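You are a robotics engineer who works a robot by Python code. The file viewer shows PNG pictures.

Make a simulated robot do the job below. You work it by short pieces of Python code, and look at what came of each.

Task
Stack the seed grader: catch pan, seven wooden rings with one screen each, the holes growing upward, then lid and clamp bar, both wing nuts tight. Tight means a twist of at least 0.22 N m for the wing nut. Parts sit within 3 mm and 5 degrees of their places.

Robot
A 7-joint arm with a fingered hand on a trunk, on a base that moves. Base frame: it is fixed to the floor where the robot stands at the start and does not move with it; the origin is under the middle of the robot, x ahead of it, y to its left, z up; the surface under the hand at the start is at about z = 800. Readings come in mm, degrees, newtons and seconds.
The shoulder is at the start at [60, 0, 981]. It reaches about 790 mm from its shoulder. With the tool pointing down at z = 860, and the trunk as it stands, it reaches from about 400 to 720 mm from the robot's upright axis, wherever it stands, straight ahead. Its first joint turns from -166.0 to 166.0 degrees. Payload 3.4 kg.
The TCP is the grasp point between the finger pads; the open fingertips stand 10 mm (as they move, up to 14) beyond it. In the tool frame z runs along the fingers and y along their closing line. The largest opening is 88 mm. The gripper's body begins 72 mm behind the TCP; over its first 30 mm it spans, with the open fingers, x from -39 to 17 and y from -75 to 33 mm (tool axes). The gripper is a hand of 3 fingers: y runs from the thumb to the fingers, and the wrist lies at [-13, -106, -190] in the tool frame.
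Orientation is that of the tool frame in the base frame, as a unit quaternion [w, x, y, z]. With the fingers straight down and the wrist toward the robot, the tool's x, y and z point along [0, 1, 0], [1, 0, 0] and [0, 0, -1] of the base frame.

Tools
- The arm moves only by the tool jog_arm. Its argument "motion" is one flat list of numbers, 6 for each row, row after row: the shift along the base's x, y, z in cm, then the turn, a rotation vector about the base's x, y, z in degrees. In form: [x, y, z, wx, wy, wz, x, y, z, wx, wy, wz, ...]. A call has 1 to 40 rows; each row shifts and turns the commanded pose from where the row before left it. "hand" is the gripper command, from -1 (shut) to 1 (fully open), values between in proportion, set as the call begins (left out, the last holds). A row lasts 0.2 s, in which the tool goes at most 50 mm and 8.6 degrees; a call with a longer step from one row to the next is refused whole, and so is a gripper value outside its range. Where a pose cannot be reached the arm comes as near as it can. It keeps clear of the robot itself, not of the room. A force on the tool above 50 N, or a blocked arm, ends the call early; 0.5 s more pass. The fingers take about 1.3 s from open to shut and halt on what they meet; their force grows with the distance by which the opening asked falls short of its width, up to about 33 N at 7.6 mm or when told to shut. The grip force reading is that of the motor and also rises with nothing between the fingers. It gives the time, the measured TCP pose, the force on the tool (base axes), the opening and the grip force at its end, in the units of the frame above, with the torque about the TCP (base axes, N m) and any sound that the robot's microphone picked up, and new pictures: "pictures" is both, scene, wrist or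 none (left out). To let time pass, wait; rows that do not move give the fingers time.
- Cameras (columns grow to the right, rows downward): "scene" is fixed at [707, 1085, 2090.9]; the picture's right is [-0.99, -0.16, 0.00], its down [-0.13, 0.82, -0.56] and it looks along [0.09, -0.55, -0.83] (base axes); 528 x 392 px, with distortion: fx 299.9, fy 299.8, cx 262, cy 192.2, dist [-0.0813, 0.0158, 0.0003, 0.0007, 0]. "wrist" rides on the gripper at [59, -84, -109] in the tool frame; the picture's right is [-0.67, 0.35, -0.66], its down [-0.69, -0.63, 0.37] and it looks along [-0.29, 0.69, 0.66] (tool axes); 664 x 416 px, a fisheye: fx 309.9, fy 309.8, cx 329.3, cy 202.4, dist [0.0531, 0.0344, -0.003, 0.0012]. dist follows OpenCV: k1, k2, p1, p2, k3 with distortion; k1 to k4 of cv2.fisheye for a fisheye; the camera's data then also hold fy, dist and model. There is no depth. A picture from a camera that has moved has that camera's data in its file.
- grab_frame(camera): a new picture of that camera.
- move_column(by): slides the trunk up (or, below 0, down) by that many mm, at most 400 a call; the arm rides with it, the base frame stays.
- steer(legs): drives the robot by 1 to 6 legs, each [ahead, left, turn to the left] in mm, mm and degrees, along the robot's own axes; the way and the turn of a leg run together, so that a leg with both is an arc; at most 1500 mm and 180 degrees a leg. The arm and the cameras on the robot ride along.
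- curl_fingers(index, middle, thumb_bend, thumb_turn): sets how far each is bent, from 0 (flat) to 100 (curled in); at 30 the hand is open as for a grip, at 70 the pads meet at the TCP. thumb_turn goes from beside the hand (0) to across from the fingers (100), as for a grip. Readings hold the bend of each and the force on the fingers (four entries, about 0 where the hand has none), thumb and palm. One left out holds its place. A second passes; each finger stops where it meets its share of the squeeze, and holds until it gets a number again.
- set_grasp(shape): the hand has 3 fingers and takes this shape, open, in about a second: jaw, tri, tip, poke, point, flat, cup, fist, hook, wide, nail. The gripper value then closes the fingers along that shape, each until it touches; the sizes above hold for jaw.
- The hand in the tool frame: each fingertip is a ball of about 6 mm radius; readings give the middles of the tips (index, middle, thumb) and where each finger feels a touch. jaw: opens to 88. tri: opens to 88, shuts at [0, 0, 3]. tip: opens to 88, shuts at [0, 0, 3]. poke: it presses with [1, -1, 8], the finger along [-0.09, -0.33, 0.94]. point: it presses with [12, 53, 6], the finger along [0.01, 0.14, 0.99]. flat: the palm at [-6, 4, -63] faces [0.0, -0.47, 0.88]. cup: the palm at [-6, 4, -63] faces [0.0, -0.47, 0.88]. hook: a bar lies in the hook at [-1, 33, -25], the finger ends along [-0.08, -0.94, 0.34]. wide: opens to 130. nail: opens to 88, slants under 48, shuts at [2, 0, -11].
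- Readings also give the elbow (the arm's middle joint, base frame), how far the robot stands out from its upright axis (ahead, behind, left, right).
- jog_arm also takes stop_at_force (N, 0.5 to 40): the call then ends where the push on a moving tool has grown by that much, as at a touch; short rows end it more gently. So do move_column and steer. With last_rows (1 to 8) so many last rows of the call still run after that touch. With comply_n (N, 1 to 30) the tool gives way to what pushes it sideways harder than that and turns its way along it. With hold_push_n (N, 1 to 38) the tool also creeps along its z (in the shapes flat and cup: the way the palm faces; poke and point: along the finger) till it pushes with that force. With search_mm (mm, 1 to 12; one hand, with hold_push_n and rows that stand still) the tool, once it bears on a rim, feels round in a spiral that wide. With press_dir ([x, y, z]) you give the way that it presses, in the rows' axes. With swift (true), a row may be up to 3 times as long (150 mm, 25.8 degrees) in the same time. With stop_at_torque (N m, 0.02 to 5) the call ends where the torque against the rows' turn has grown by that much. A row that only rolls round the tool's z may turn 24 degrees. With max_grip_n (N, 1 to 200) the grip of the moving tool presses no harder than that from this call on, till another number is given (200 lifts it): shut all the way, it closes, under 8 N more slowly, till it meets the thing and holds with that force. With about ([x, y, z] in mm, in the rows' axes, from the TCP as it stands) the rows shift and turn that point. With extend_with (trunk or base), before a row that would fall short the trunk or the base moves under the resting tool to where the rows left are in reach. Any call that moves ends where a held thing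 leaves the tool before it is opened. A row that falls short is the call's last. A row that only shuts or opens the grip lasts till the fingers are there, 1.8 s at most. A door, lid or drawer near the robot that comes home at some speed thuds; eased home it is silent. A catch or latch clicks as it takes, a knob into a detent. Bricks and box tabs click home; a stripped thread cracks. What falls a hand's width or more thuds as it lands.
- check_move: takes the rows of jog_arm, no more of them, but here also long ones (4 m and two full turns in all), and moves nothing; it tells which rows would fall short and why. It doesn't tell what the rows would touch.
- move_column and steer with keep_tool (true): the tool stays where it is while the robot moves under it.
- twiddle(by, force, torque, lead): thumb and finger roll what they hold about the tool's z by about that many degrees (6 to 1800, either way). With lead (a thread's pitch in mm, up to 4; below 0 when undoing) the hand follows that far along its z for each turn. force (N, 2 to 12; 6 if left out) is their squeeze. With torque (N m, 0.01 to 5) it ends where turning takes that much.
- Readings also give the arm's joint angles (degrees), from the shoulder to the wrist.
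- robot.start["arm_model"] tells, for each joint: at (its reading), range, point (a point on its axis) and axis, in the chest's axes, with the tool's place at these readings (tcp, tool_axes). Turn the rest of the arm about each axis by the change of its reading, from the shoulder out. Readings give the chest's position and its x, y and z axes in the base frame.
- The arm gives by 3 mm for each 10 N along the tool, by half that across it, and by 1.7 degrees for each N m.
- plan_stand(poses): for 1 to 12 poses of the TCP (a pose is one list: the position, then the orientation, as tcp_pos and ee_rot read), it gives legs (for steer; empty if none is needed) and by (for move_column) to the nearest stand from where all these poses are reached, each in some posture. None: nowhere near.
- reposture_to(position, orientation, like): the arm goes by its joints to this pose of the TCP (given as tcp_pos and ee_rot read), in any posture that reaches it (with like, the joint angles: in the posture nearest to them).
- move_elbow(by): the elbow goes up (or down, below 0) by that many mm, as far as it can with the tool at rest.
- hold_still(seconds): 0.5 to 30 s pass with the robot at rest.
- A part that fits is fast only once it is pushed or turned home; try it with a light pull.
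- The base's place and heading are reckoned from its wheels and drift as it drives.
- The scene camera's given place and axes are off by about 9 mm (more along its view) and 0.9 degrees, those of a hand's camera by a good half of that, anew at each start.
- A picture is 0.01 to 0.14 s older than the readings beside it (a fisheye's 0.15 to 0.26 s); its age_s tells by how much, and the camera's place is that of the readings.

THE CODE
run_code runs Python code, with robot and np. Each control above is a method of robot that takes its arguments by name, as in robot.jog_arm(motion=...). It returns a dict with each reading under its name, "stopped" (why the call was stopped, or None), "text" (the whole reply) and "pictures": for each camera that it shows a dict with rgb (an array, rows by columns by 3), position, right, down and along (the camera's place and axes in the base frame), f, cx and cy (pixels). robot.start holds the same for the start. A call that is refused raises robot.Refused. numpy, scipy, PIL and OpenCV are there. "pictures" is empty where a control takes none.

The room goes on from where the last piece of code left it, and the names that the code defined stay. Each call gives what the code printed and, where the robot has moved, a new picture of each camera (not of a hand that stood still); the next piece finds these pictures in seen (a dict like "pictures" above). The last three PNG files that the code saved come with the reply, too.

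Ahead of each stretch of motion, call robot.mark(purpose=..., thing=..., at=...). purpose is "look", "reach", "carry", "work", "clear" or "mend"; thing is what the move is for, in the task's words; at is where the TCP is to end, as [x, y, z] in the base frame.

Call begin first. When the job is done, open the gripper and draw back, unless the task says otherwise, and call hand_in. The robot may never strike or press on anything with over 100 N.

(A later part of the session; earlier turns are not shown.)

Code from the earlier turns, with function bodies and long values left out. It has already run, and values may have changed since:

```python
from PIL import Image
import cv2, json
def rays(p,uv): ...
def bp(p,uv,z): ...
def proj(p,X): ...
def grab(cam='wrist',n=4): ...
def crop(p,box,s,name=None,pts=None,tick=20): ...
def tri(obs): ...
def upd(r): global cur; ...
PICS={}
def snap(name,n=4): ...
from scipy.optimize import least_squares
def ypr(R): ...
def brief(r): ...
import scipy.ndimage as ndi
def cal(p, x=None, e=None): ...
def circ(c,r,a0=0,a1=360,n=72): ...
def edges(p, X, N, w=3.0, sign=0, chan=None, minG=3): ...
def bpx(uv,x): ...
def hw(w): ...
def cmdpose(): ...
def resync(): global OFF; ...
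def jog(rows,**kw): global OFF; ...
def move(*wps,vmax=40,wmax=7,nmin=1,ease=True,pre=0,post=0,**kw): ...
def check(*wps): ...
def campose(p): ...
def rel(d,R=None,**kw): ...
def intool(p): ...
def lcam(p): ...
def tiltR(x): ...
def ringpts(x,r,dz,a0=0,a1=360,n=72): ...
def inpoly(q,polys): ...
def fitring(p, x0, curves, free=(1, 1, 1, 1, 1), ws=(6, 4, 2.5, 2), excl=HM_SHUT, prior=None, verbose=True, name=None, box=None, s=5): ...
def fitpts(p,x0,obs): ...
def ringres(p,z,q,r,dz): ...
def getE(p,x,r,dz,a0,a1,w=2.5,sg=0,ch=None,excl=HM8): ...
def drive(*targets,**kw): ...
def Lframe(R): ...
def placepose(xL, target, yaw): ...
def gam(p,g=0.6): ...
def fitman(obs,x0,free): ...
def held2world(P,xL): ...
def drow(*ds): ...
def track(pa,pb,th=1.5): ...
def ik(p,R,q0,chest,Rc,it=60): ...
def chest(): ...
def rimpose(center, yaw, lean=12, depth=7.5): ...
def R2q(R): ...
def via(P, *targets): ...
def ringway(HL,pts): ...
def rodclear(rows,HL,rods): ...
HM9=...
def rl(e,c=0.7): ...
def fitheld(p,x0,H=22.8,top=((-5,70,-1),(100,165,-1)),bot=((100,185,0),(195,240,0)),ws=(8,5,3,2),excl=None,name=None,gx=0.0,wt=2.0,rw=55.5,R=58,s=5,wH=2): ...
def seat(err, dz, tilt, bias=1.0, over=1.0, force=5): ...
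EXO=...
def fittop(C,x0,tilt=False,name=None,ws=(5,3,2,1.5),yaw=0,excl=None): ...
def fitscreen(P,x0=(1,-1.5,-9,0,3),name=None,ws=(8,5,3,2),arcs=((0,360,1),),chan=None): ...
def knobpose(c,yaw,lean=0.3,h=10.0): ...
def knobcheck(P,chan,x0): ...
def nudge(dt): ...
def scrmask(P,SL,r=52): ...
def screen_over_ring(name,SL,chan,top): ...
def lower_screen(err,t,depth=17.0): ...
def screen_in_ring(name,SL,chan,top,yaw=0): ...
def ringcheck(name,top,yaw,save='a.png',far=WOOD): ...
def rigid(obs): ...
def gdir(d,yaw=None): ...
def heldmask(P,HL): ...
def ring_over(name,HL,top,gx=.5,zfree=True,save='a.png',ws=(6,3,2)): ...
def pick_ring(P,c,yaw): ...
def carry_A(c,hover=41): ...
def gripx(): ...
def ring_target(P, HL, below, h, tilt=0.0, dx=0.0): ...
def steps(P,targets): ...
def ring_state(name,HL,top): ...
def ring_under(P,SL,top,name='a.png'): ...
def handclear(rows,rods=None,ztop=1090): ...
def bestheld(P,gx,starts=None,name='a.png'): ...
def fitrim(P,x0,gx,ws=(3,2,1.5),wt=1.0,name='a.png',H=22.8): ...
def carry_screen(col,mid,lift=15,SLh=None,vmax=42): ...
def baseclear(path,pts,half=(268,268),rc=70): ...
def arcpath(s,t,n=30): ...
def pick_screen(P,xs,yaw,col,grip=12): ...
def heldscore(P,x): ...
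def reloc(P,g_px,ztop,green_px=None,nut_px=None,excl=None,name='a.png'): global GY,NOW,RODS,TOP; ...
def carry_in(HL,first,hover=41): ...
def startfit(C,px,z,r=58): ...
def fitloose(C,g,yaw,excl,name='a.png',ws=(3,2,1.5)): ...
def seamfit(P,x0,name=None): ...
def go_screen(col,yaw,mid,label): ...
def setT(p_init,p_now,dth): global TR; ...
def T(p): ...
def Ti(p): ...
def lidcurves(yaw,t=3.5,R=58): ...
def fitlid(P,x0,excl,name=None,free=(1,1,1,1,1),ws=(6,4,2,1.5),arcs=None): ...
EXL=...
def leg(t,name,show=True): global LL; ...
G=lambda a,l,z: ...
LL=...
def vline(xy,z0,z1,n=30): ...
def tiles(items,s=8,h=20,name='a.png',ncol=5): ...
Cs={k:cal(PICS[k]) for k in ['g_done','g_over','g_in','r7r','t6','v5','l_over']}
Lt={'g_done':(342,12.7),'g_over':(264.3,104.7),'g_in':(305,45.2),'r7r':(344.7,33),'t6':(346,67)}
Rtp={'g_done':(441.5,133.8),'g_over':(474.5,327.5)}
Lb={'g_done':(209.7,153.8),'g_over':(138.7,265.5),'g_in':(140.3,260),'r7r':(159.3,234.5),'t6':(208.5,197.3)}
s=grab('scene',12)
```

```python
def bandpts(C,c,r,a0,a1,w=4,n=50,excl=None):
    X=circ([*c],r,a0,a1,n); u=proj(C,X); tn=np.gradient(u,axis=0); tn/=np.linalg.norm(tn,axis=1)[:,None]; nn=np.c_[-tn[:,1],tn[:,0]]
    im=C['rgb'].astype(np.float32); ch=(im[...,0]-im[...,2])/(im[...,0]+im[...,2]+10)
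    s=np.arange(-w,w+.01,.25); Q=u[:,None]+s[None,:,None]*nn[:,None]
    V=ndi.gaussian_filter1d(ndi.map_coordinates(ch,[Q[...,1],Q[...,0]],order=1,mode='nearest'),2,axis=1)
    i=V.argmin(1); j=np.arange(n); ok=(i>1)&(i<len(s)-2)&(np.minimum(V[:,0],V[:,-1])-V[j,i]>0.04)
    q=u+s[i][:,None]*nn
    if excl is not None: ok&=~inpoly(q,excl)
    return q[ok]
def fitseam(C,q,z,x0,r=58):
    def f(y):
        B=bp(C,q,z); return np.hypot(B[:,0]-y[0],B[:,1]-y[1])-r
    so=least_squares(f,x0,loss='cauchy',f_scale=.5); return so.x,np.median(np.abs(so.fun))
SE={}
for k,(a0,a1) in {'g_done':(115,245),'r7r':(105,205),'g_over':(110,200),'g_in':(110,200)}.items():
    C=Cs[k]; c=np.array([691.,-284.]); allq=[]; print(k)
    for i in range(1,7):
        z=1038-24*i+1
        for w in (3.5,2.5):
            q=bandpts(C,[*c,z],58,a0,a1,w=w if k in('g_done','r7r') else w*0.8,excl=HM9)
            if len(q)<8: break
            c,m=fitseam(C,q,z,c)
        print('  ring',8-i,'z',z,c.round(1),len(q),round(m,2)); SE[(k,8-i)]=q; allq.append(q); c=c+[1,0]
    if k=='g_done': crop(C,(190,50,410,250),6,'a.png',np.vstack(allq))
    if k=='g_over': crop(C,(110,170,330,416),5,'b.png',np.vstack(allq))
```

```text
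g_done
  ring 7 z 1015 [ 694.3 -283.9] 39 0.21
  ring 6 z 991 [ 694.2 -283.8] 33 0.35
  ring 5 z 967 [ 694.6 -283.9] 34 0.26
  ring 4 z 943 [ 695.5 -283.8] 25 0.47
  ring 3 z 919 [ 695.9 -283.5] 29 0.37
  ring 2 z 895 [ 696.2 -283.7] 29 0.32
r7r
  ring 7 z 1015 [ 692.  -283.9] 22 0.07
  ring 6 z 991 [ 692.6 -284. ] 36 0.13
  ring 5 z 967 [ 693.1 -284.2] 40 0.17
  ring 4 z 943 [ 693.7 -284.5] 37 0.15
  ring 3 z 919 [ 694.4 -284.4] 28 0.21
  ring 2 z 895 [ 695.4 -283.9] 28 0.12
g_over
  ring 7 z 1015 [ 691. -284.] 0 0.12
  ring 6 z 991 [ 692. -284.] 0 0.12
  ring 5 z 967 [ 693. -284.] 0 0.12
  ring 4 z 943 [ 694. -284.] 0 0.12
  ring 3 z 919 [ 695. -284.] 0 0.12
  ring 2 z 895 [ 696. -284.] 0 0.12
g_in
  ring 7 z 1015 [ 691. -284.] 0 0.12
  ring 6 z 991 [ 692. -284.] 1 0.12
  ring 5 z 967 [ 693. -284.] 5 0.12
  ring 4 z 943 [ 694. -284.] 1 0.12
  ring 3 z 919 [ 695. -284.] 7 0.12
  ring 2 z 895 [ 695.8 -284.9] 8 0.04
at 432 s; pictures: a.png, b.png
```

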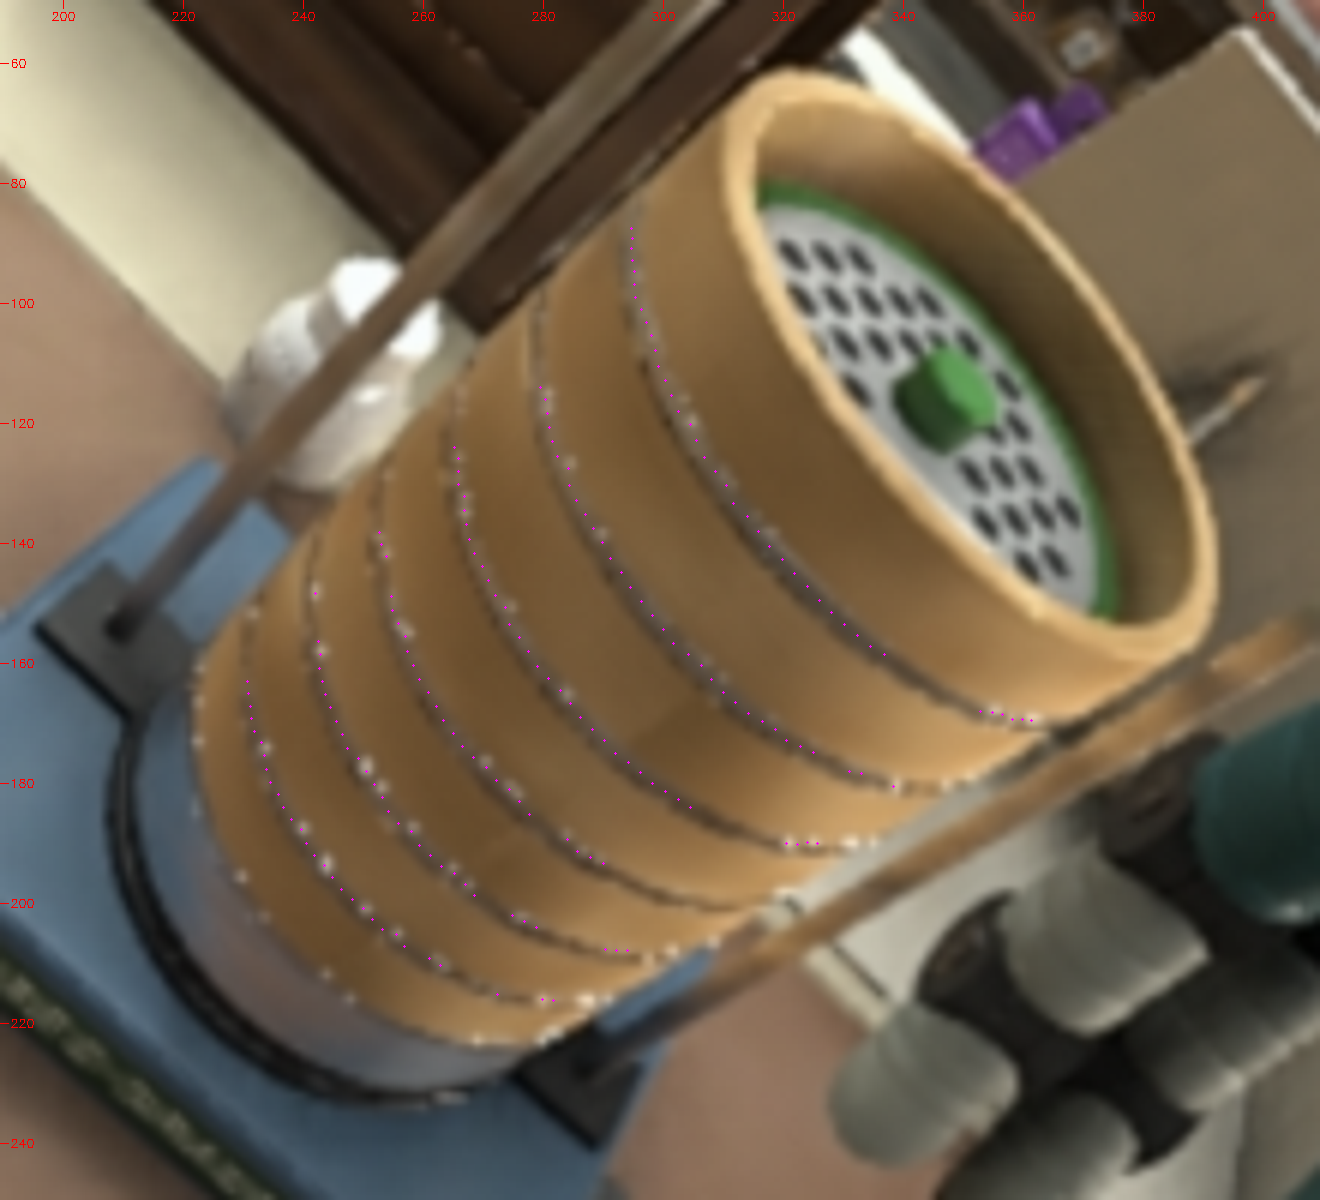

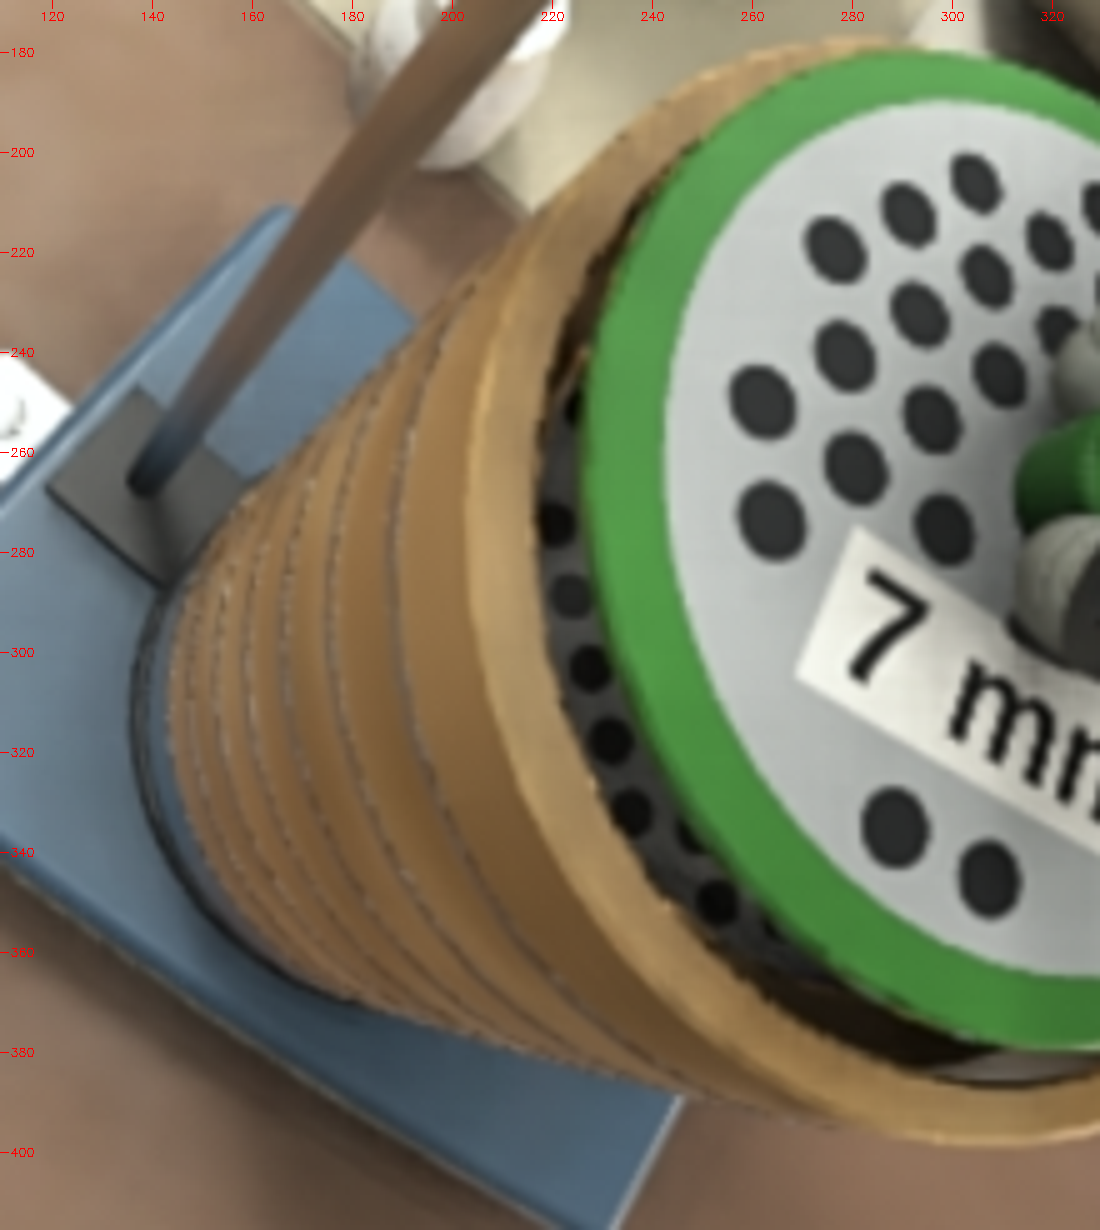

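```python
for k in ['g_done','g_over','g_in','r7r']:
    x=fitring(Cs[k],[691.1,-284.2,1038.1,0,0],[(58,0,0,360,0)],excl=HM9,ws=(3,2,1.5),name='a.png' if k=='g_done' else None,s=9)
x=fitring(Cs['v5'],[754.8,-257.1,1037.8,0,0],[(58,0,0,360,0)],excl=HM9,ws=(3,2,1.5))
for k in ['p10','p11','p15']:
    print(k,PICS[k]['rd']['robot x, y, heading'],cal(PICS[k])['position'],ypr(campose(PICS[k])[1]))
crop(PICS['p15'],(100,90,400,380),5,'b.png')
crop(PICS['p11'],(100,130,400,400),5,'c.png')
```

```text
ring [ 689.5 -284.2 1037.4   -0.1    1.8] n [138] mad 0.37
ring [ 692.4 -283.8 1037.2   -1.     1.2] n [91] mad 0.22
ring [ 691.2 -285.7 1037.7   -0.3   -0.1] n [100] mad 0.13
ring [ 693.7 -283.6 1035.8   -0.6   -0.7] n [77] mad 0.13
ring [ 755.9 -257.2 1036.7   -0.3   -0.1] n [139] mad 0.15
p10 [137.0, -369.4, 2.9] [ 426.7 -299.7 1104.5] [ 3.3 17.  -0. ]
p11 [137.1, -369.2, 2.9] [ 460.6 -301.7 1002.4] [ 2.  20.5  1. ]
p15 [137.1, -369.2, 2.9] [ 495.4 -291.7 1016.1] [0.3 8.  0.2]
at 432 s; pictures: a.png, b.png, c.png
```

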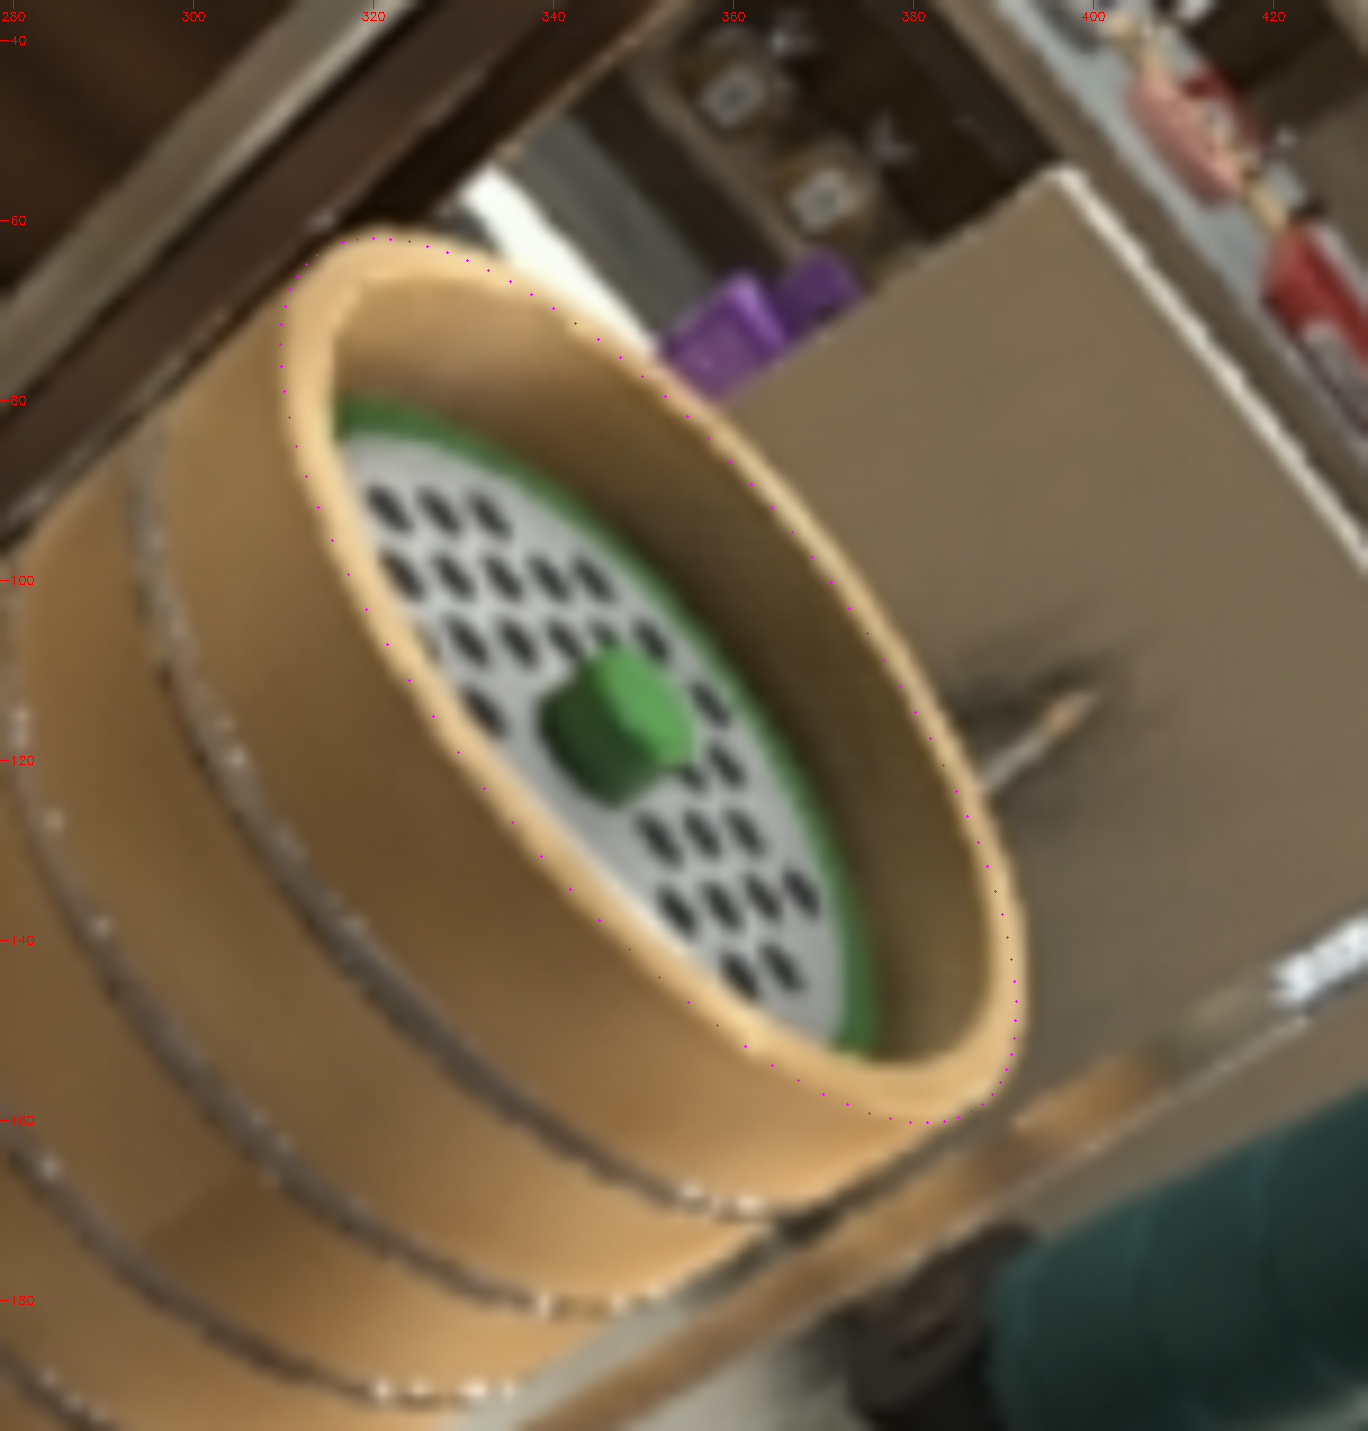

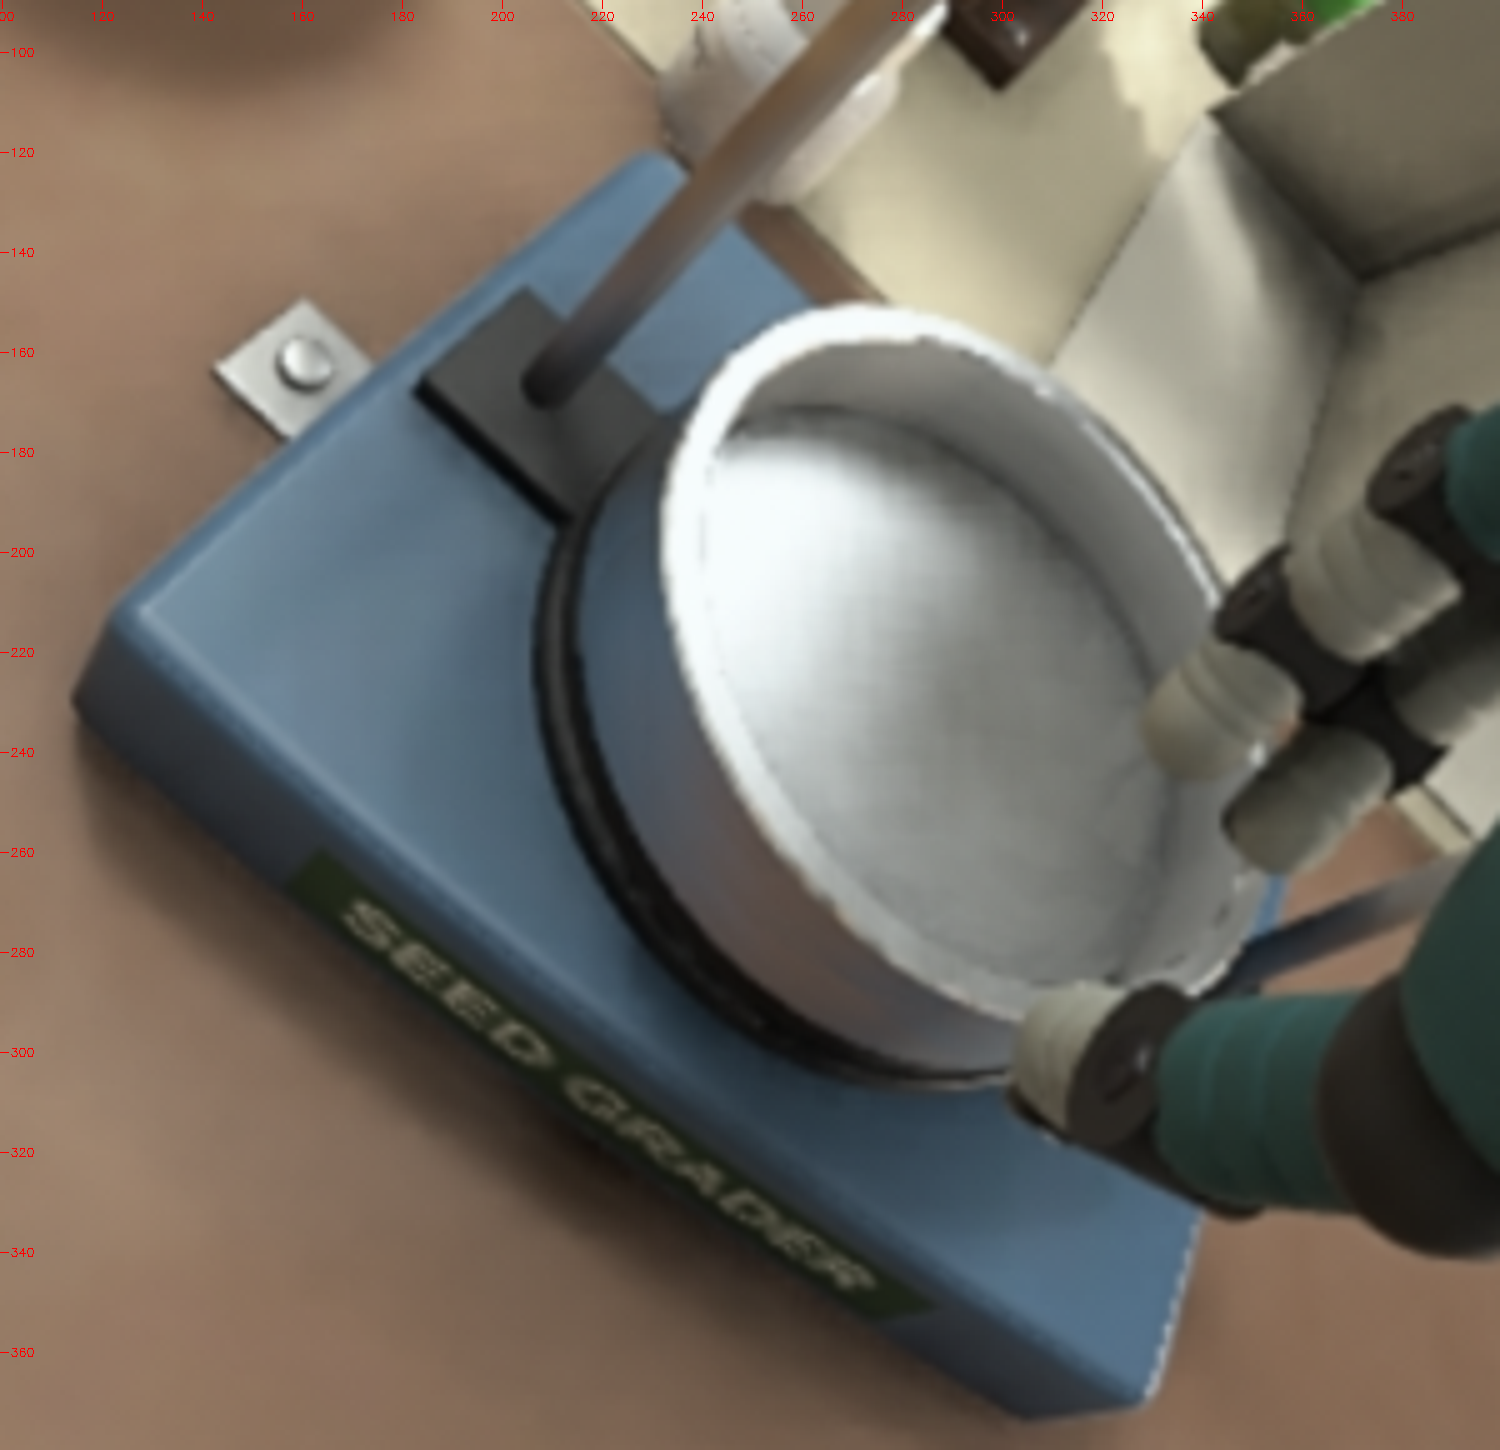

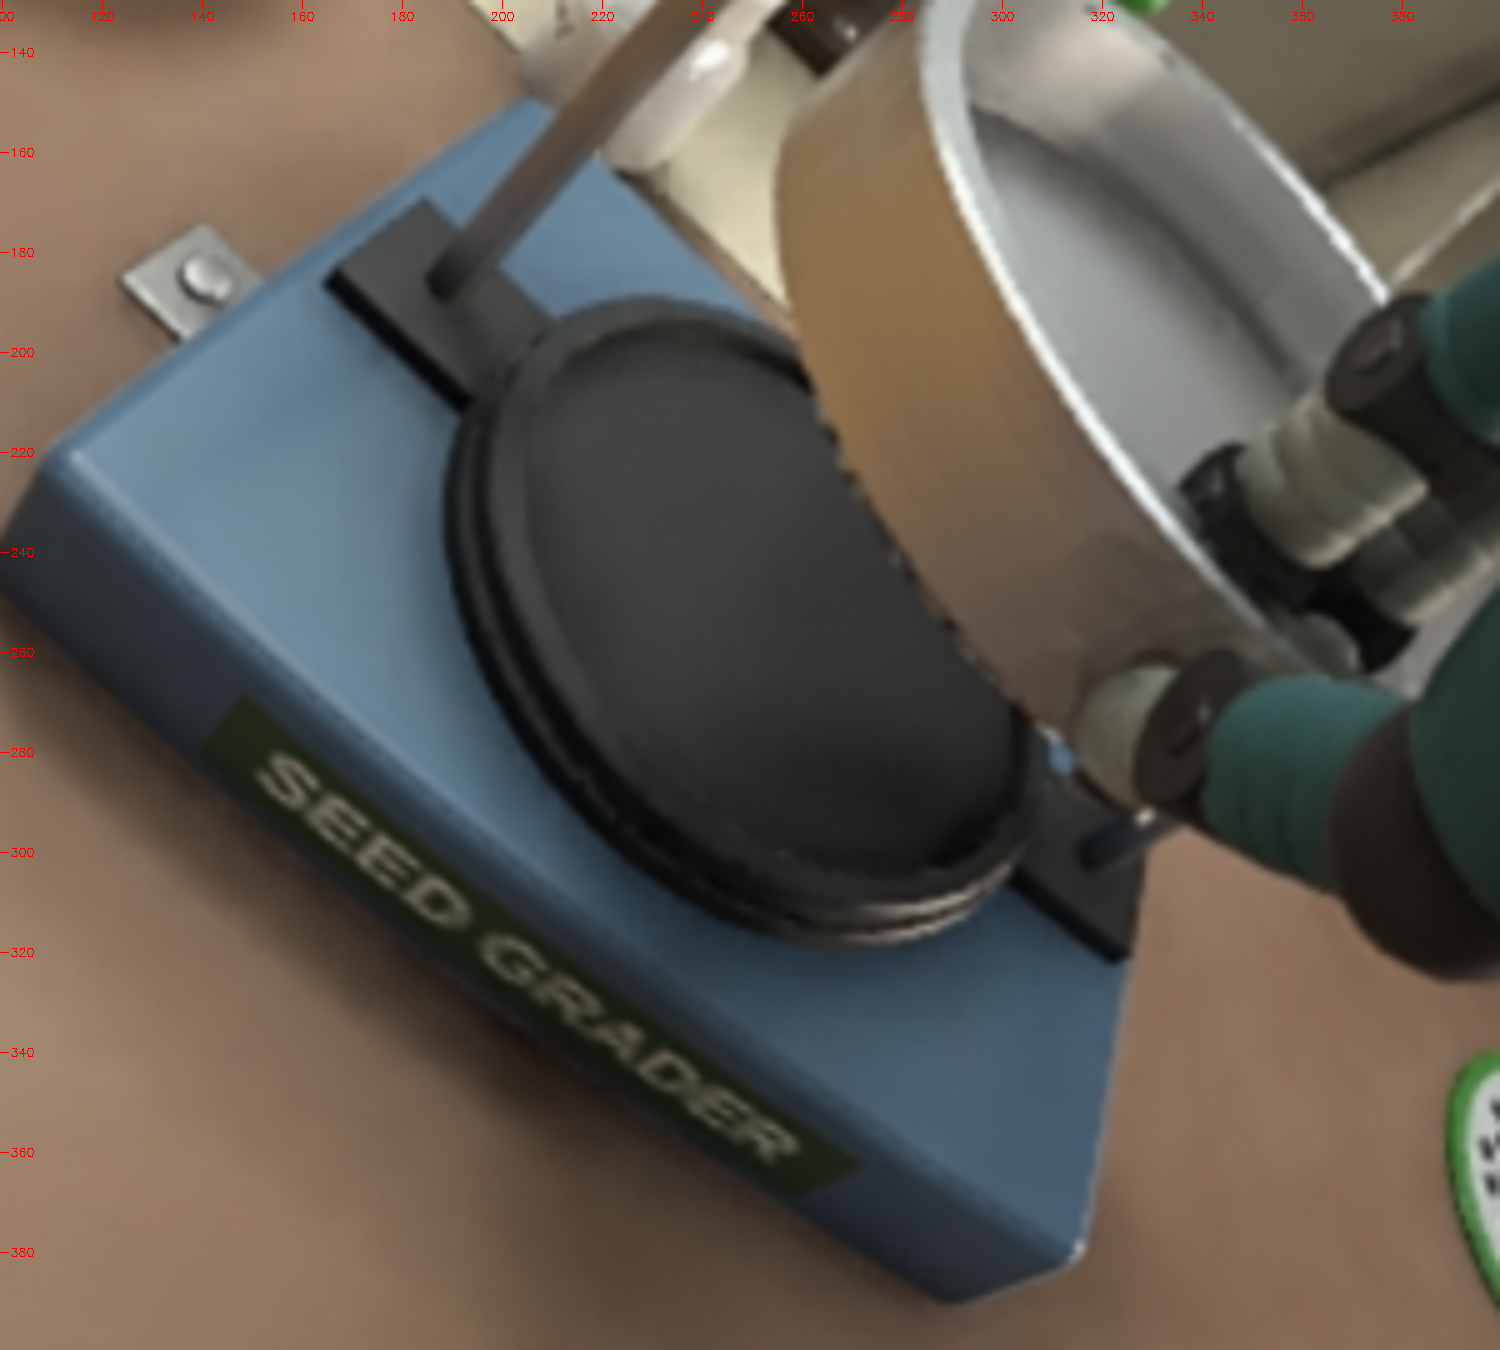

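```python
crop(PICS['g_in'],(135,310,295,405),11,'a.png',tick=10)
# rod lines in g_done
C=Cs['g_done']
def rodplane(C,b,t,z0,z1,r=3.0,w=2.0):
    zs=np.linspace(z0,z1,60); X=np.array(b)+(np.array(t)-np.array(b))*((zs-b[2])/(t[2]-b[2]))[:,None]
    v=X[0]-C['position']; s=np.cross(v,[0,0,1]); s/=np.linalg.norm(s); ns=[]; Q=[]
    for sg in (1,-1):
        q,ok=edges(C,X+sg*r*s,np.tile(sg*s,(60,1)),w,0,None,2); d=rays(C,q); Q.append(q)
        n0=s.copy()
        e1=np.cross(s,[0,0,1]); 
        f=lambda y:(d@(s+y[0]*e1+y[1]*np.array([0,0,1.])))*310
        so=least_squares(f,[0,0],loss='cauchy',f_scale=.3); n=s+so.x[0]*e1+so.x[1]*np.array([0,0,1.]); ns.append(n/np.linalg.norm(n)); print('   n',len(q),np.median(np.abs(so.fun)).round(2))
    n=ns[0]+ns[1]; return n/np.linalg.norm(n),np.vstack(Q),np.degrees(np.arccos(ns[0]@ns[1]))
Rb=bp(C,[(287,228.5)],839); print(Rb,bp(C,[Lb['g_done']],839))
nL,qL,aL=rodplane(C,bp(C,[Lb['g_done']],839),[695.3,-208.3,1086.4],850,1060)
nR,qR,aR=rodplane(C,Rb,[705.7,-356.9,1088.5],850,1060)
v=np.cross(nL,nR); v/=v[2]; print('vertical in this picture: lean x,y deg',np.degrees(v[:2]))
for r_out,r_in in [(58,52)]:
    x=fitring(C,[691.1,-284.2,1038.1,0,0],[(r_out,0,0,360,-1),(r_in,0,0,360,1)],excl=HM9,ws=(2,1.5,1.2),name='b.png',s=9)
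crop(C,(190,0,460,250),5,'c.png',np.vstack([qL,qR]))
```

```text
[ 702.7 -358.6  839. ] [ 692.  -209.4  839. ]
   n 60 0.1
   n 60 0.09
   n 60 0.19
   n 57 0.32
vertical in this picture: lean x,y deg [0.  0.3]
ring [ 691.6 -284.4 1037.7   -0.4    0.2] n [132, 126] mad 0.24
at 432 s; pictures: a.png, b.png, c.png
```

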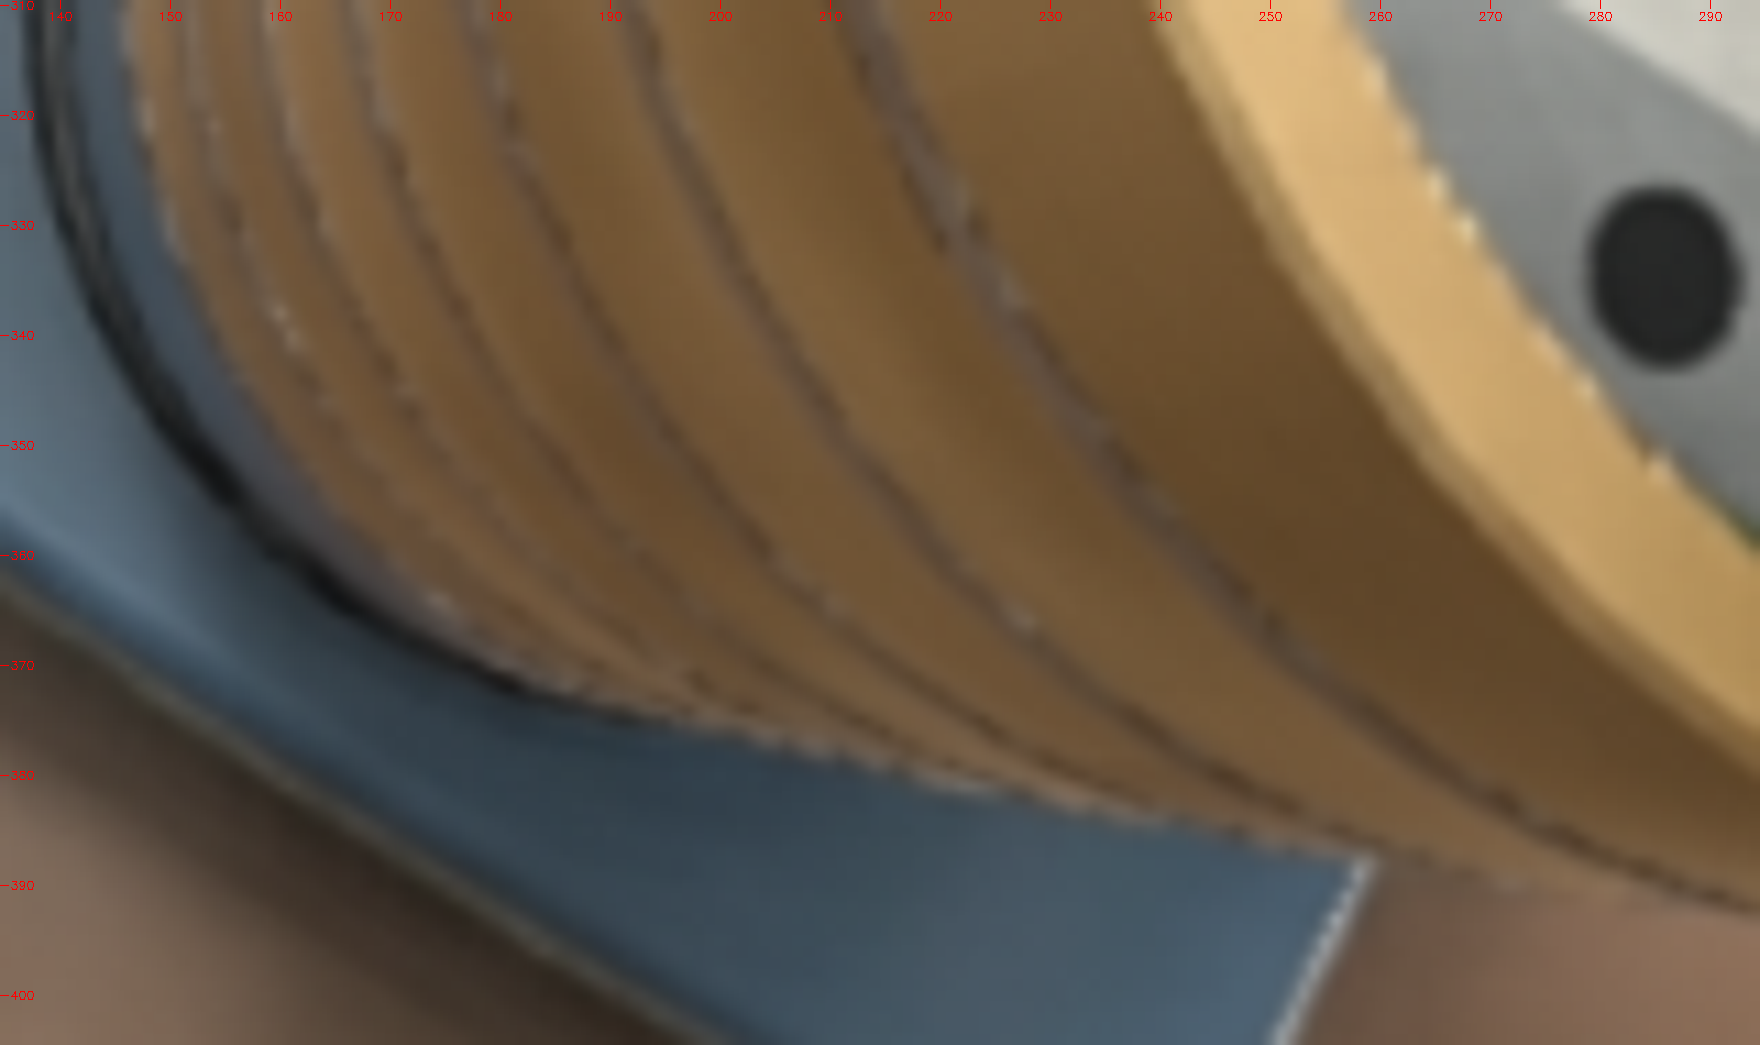

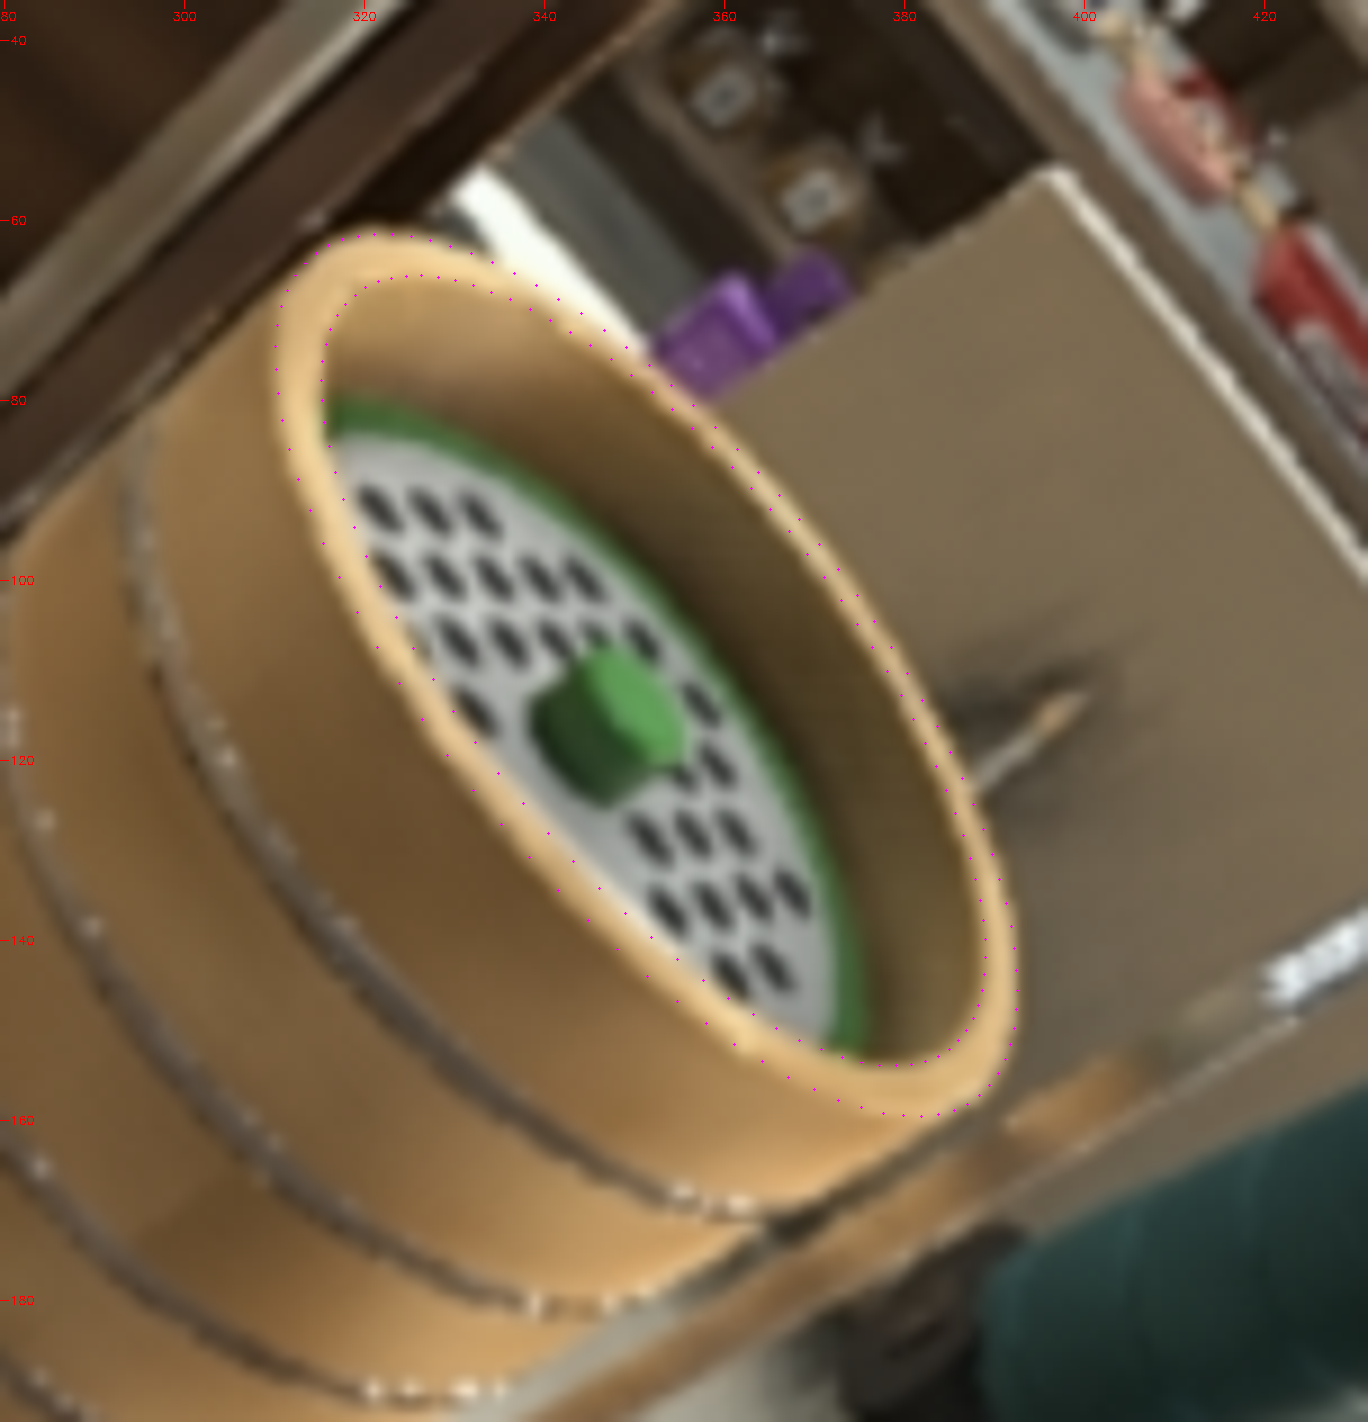

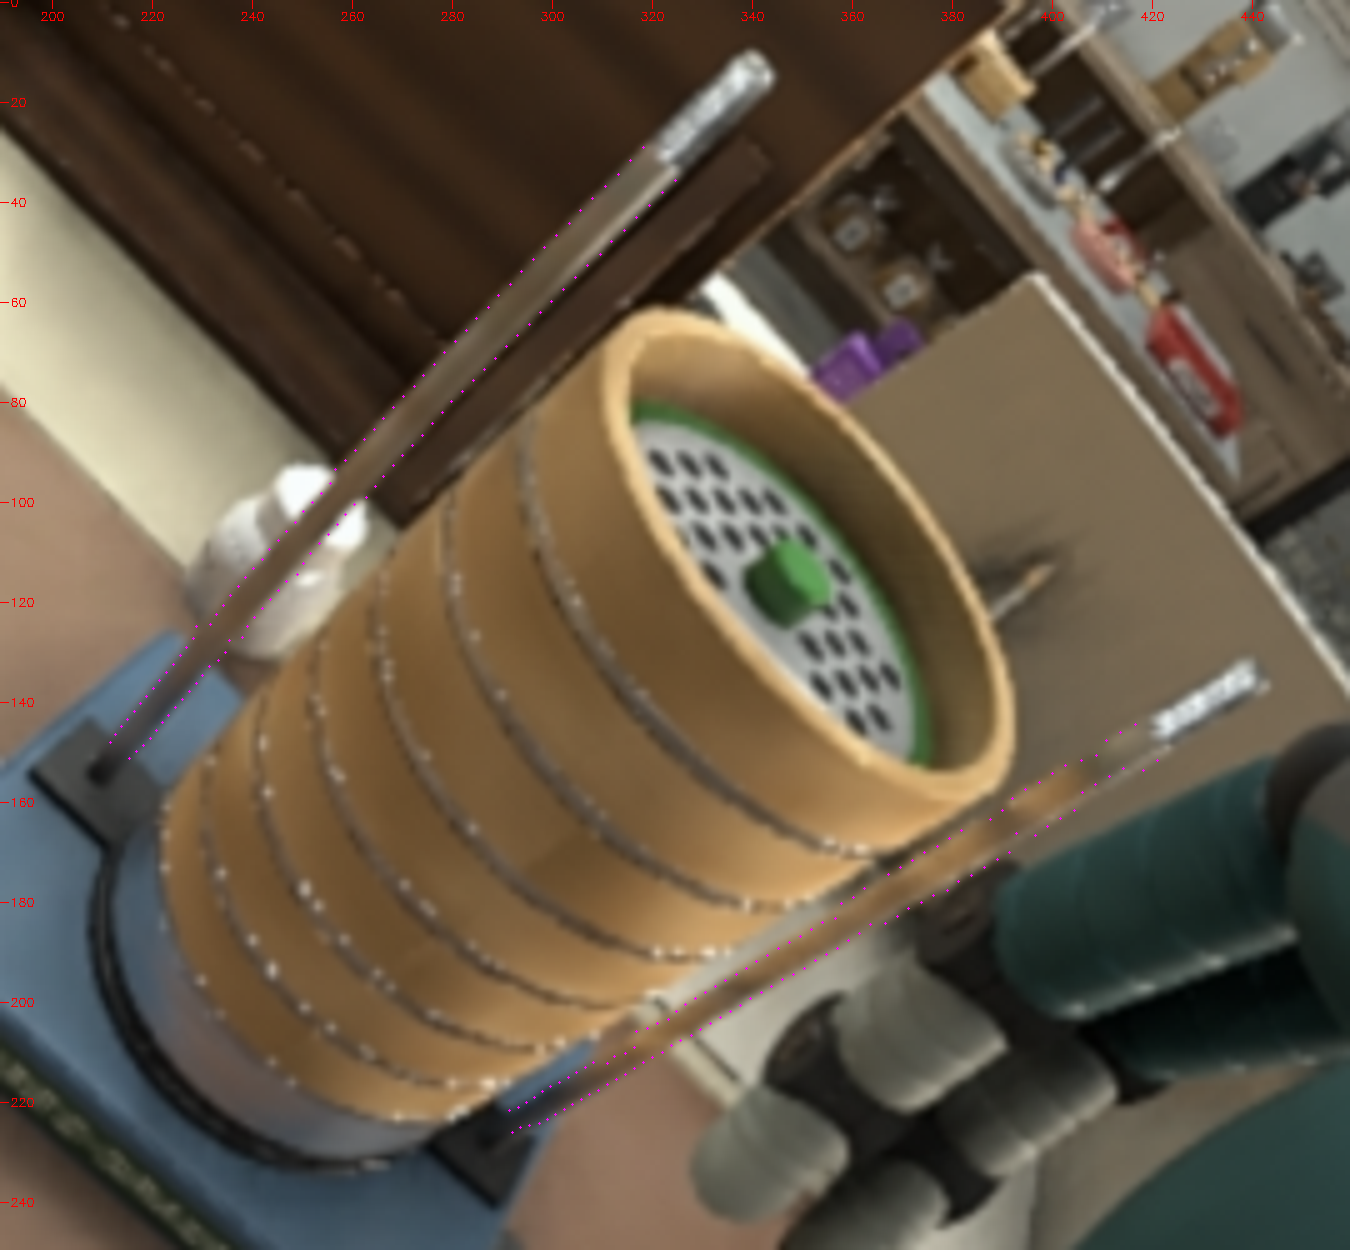

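```python
robot.mark(purpose='carry',thing='lid',at=[755.6,-257.2,1053])
d=gdir([0.8,0.5,0])
rows=[[d[0]/10,d[1]/10,-0.15,0,0,0]]+[[0,0,-0.25,0,0,0]]*2+[[0,0,-0.2,0,0,0]]*4
r=jog(rows,stop_at_force=3.5)
r=upd(robot.hold_still(seconds=0.5)); brief(r); print(r['mean force'],r['finger forces'])
P=snap('l_in')
xl=fitlid(P,[*LL[:3],0,0],EXL); print(held2world(P,xl),campose(P)[0])
crop(P,(110,90,480,410),4,'a.png')
```

```text
t=435.5 p=[ 755.6 -256.2 1055.7] ypl=[ 7.4 -0.  -0.3] F=[0.8, 0.9, 0.1] T=[0.0, 0.02, 0.01] w=23.2 g=14.1 stop=stopped in row 7: the force on the tool changed by as much as was asked; the commanded pose now lies on the row's line, as far along as the tool got
   meas-cmd [0.5 0.6 2.6] rot [-0.   0.   0.1] ff [9.1, 4.3, 0.0, 0.0, 12.3, 0.0] touch [[5.2, 16.0, 3.5], [-8.1, 14.9, 2.9], [-0.9, -15.1, 2.9]]
time_s: 435.5
tcp_pos: [755.6, -256.2, 1055.7]
ee_rot: [0.002, 0.66, 0.751, -0.002]
contact_force: [0.8, 0.9, 0.1]
torque: [0.0, 0.02, 0.01]
grip_width: 23.2
grasp_force: 14.1
shape: wide
bend: [59.0, 60.0, 60.0, 100.0]
finger forces: [9.1, 4.3, 0.0, 0.0, 12.3, 0.0]
fingertips: [[4.7, 17.5, 2.6], [-8.8, 18.3, 3.3], [-0.5, -18.2, 3.6]]
touch: [[5.2, 16.0, 3.5], [-8.1, 14.9, 2.9], [-0.9, -15.1, 2.9]]
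joint angles: [-38.8, 35.6, -59.8, 61.1, 38.7, 61.8, -14.1]
elbow: [346.8, -273.0, 1172.1]
joints allow a turn about the tool's z of: [60.0, -50.0]
trunk travel left (down, up): [-446.0, 144.0]
robot x, y, heading: [151.1, -373.3, 6.0]
stands out: [664.0, 274.0, 268.0, 268.0]
chest position: [149.4, -374.5, 972.2]
chest axes: [[0.9947, 0.1031, 0.0], [-0.1031, 0.9947, -0.0008], [-0.0001, 0.0008, 1.0]]
stopped in row 7: the force on the tool changed by as much as was asked; the commanded pose now lies on the row's line, as far along as the tool got
t=436.0 p=[ 755.9 -256.7 1055.6] ypl=[ 7.4 -0.  -0.3] F=[0.1, 1.4, 0.5] T=[-0.01, 0.04, -0.01] w=23.2 g=13.9 stop=None
[0.22, 0.35, 0.31] [9.6, 4.0, 0.0, 0.0, 12.2, 0.0]
ring [  0.4  -0.5 -11.9   0.4   0.2] n [19, 64] mad 0.27
(array([ 756.8, -257.9, 1043.8]), array([0.2, 0.4])) [ 756.4 -257.4 1055.7]
at 436 s; pictures: scene, wrist, a.png
```

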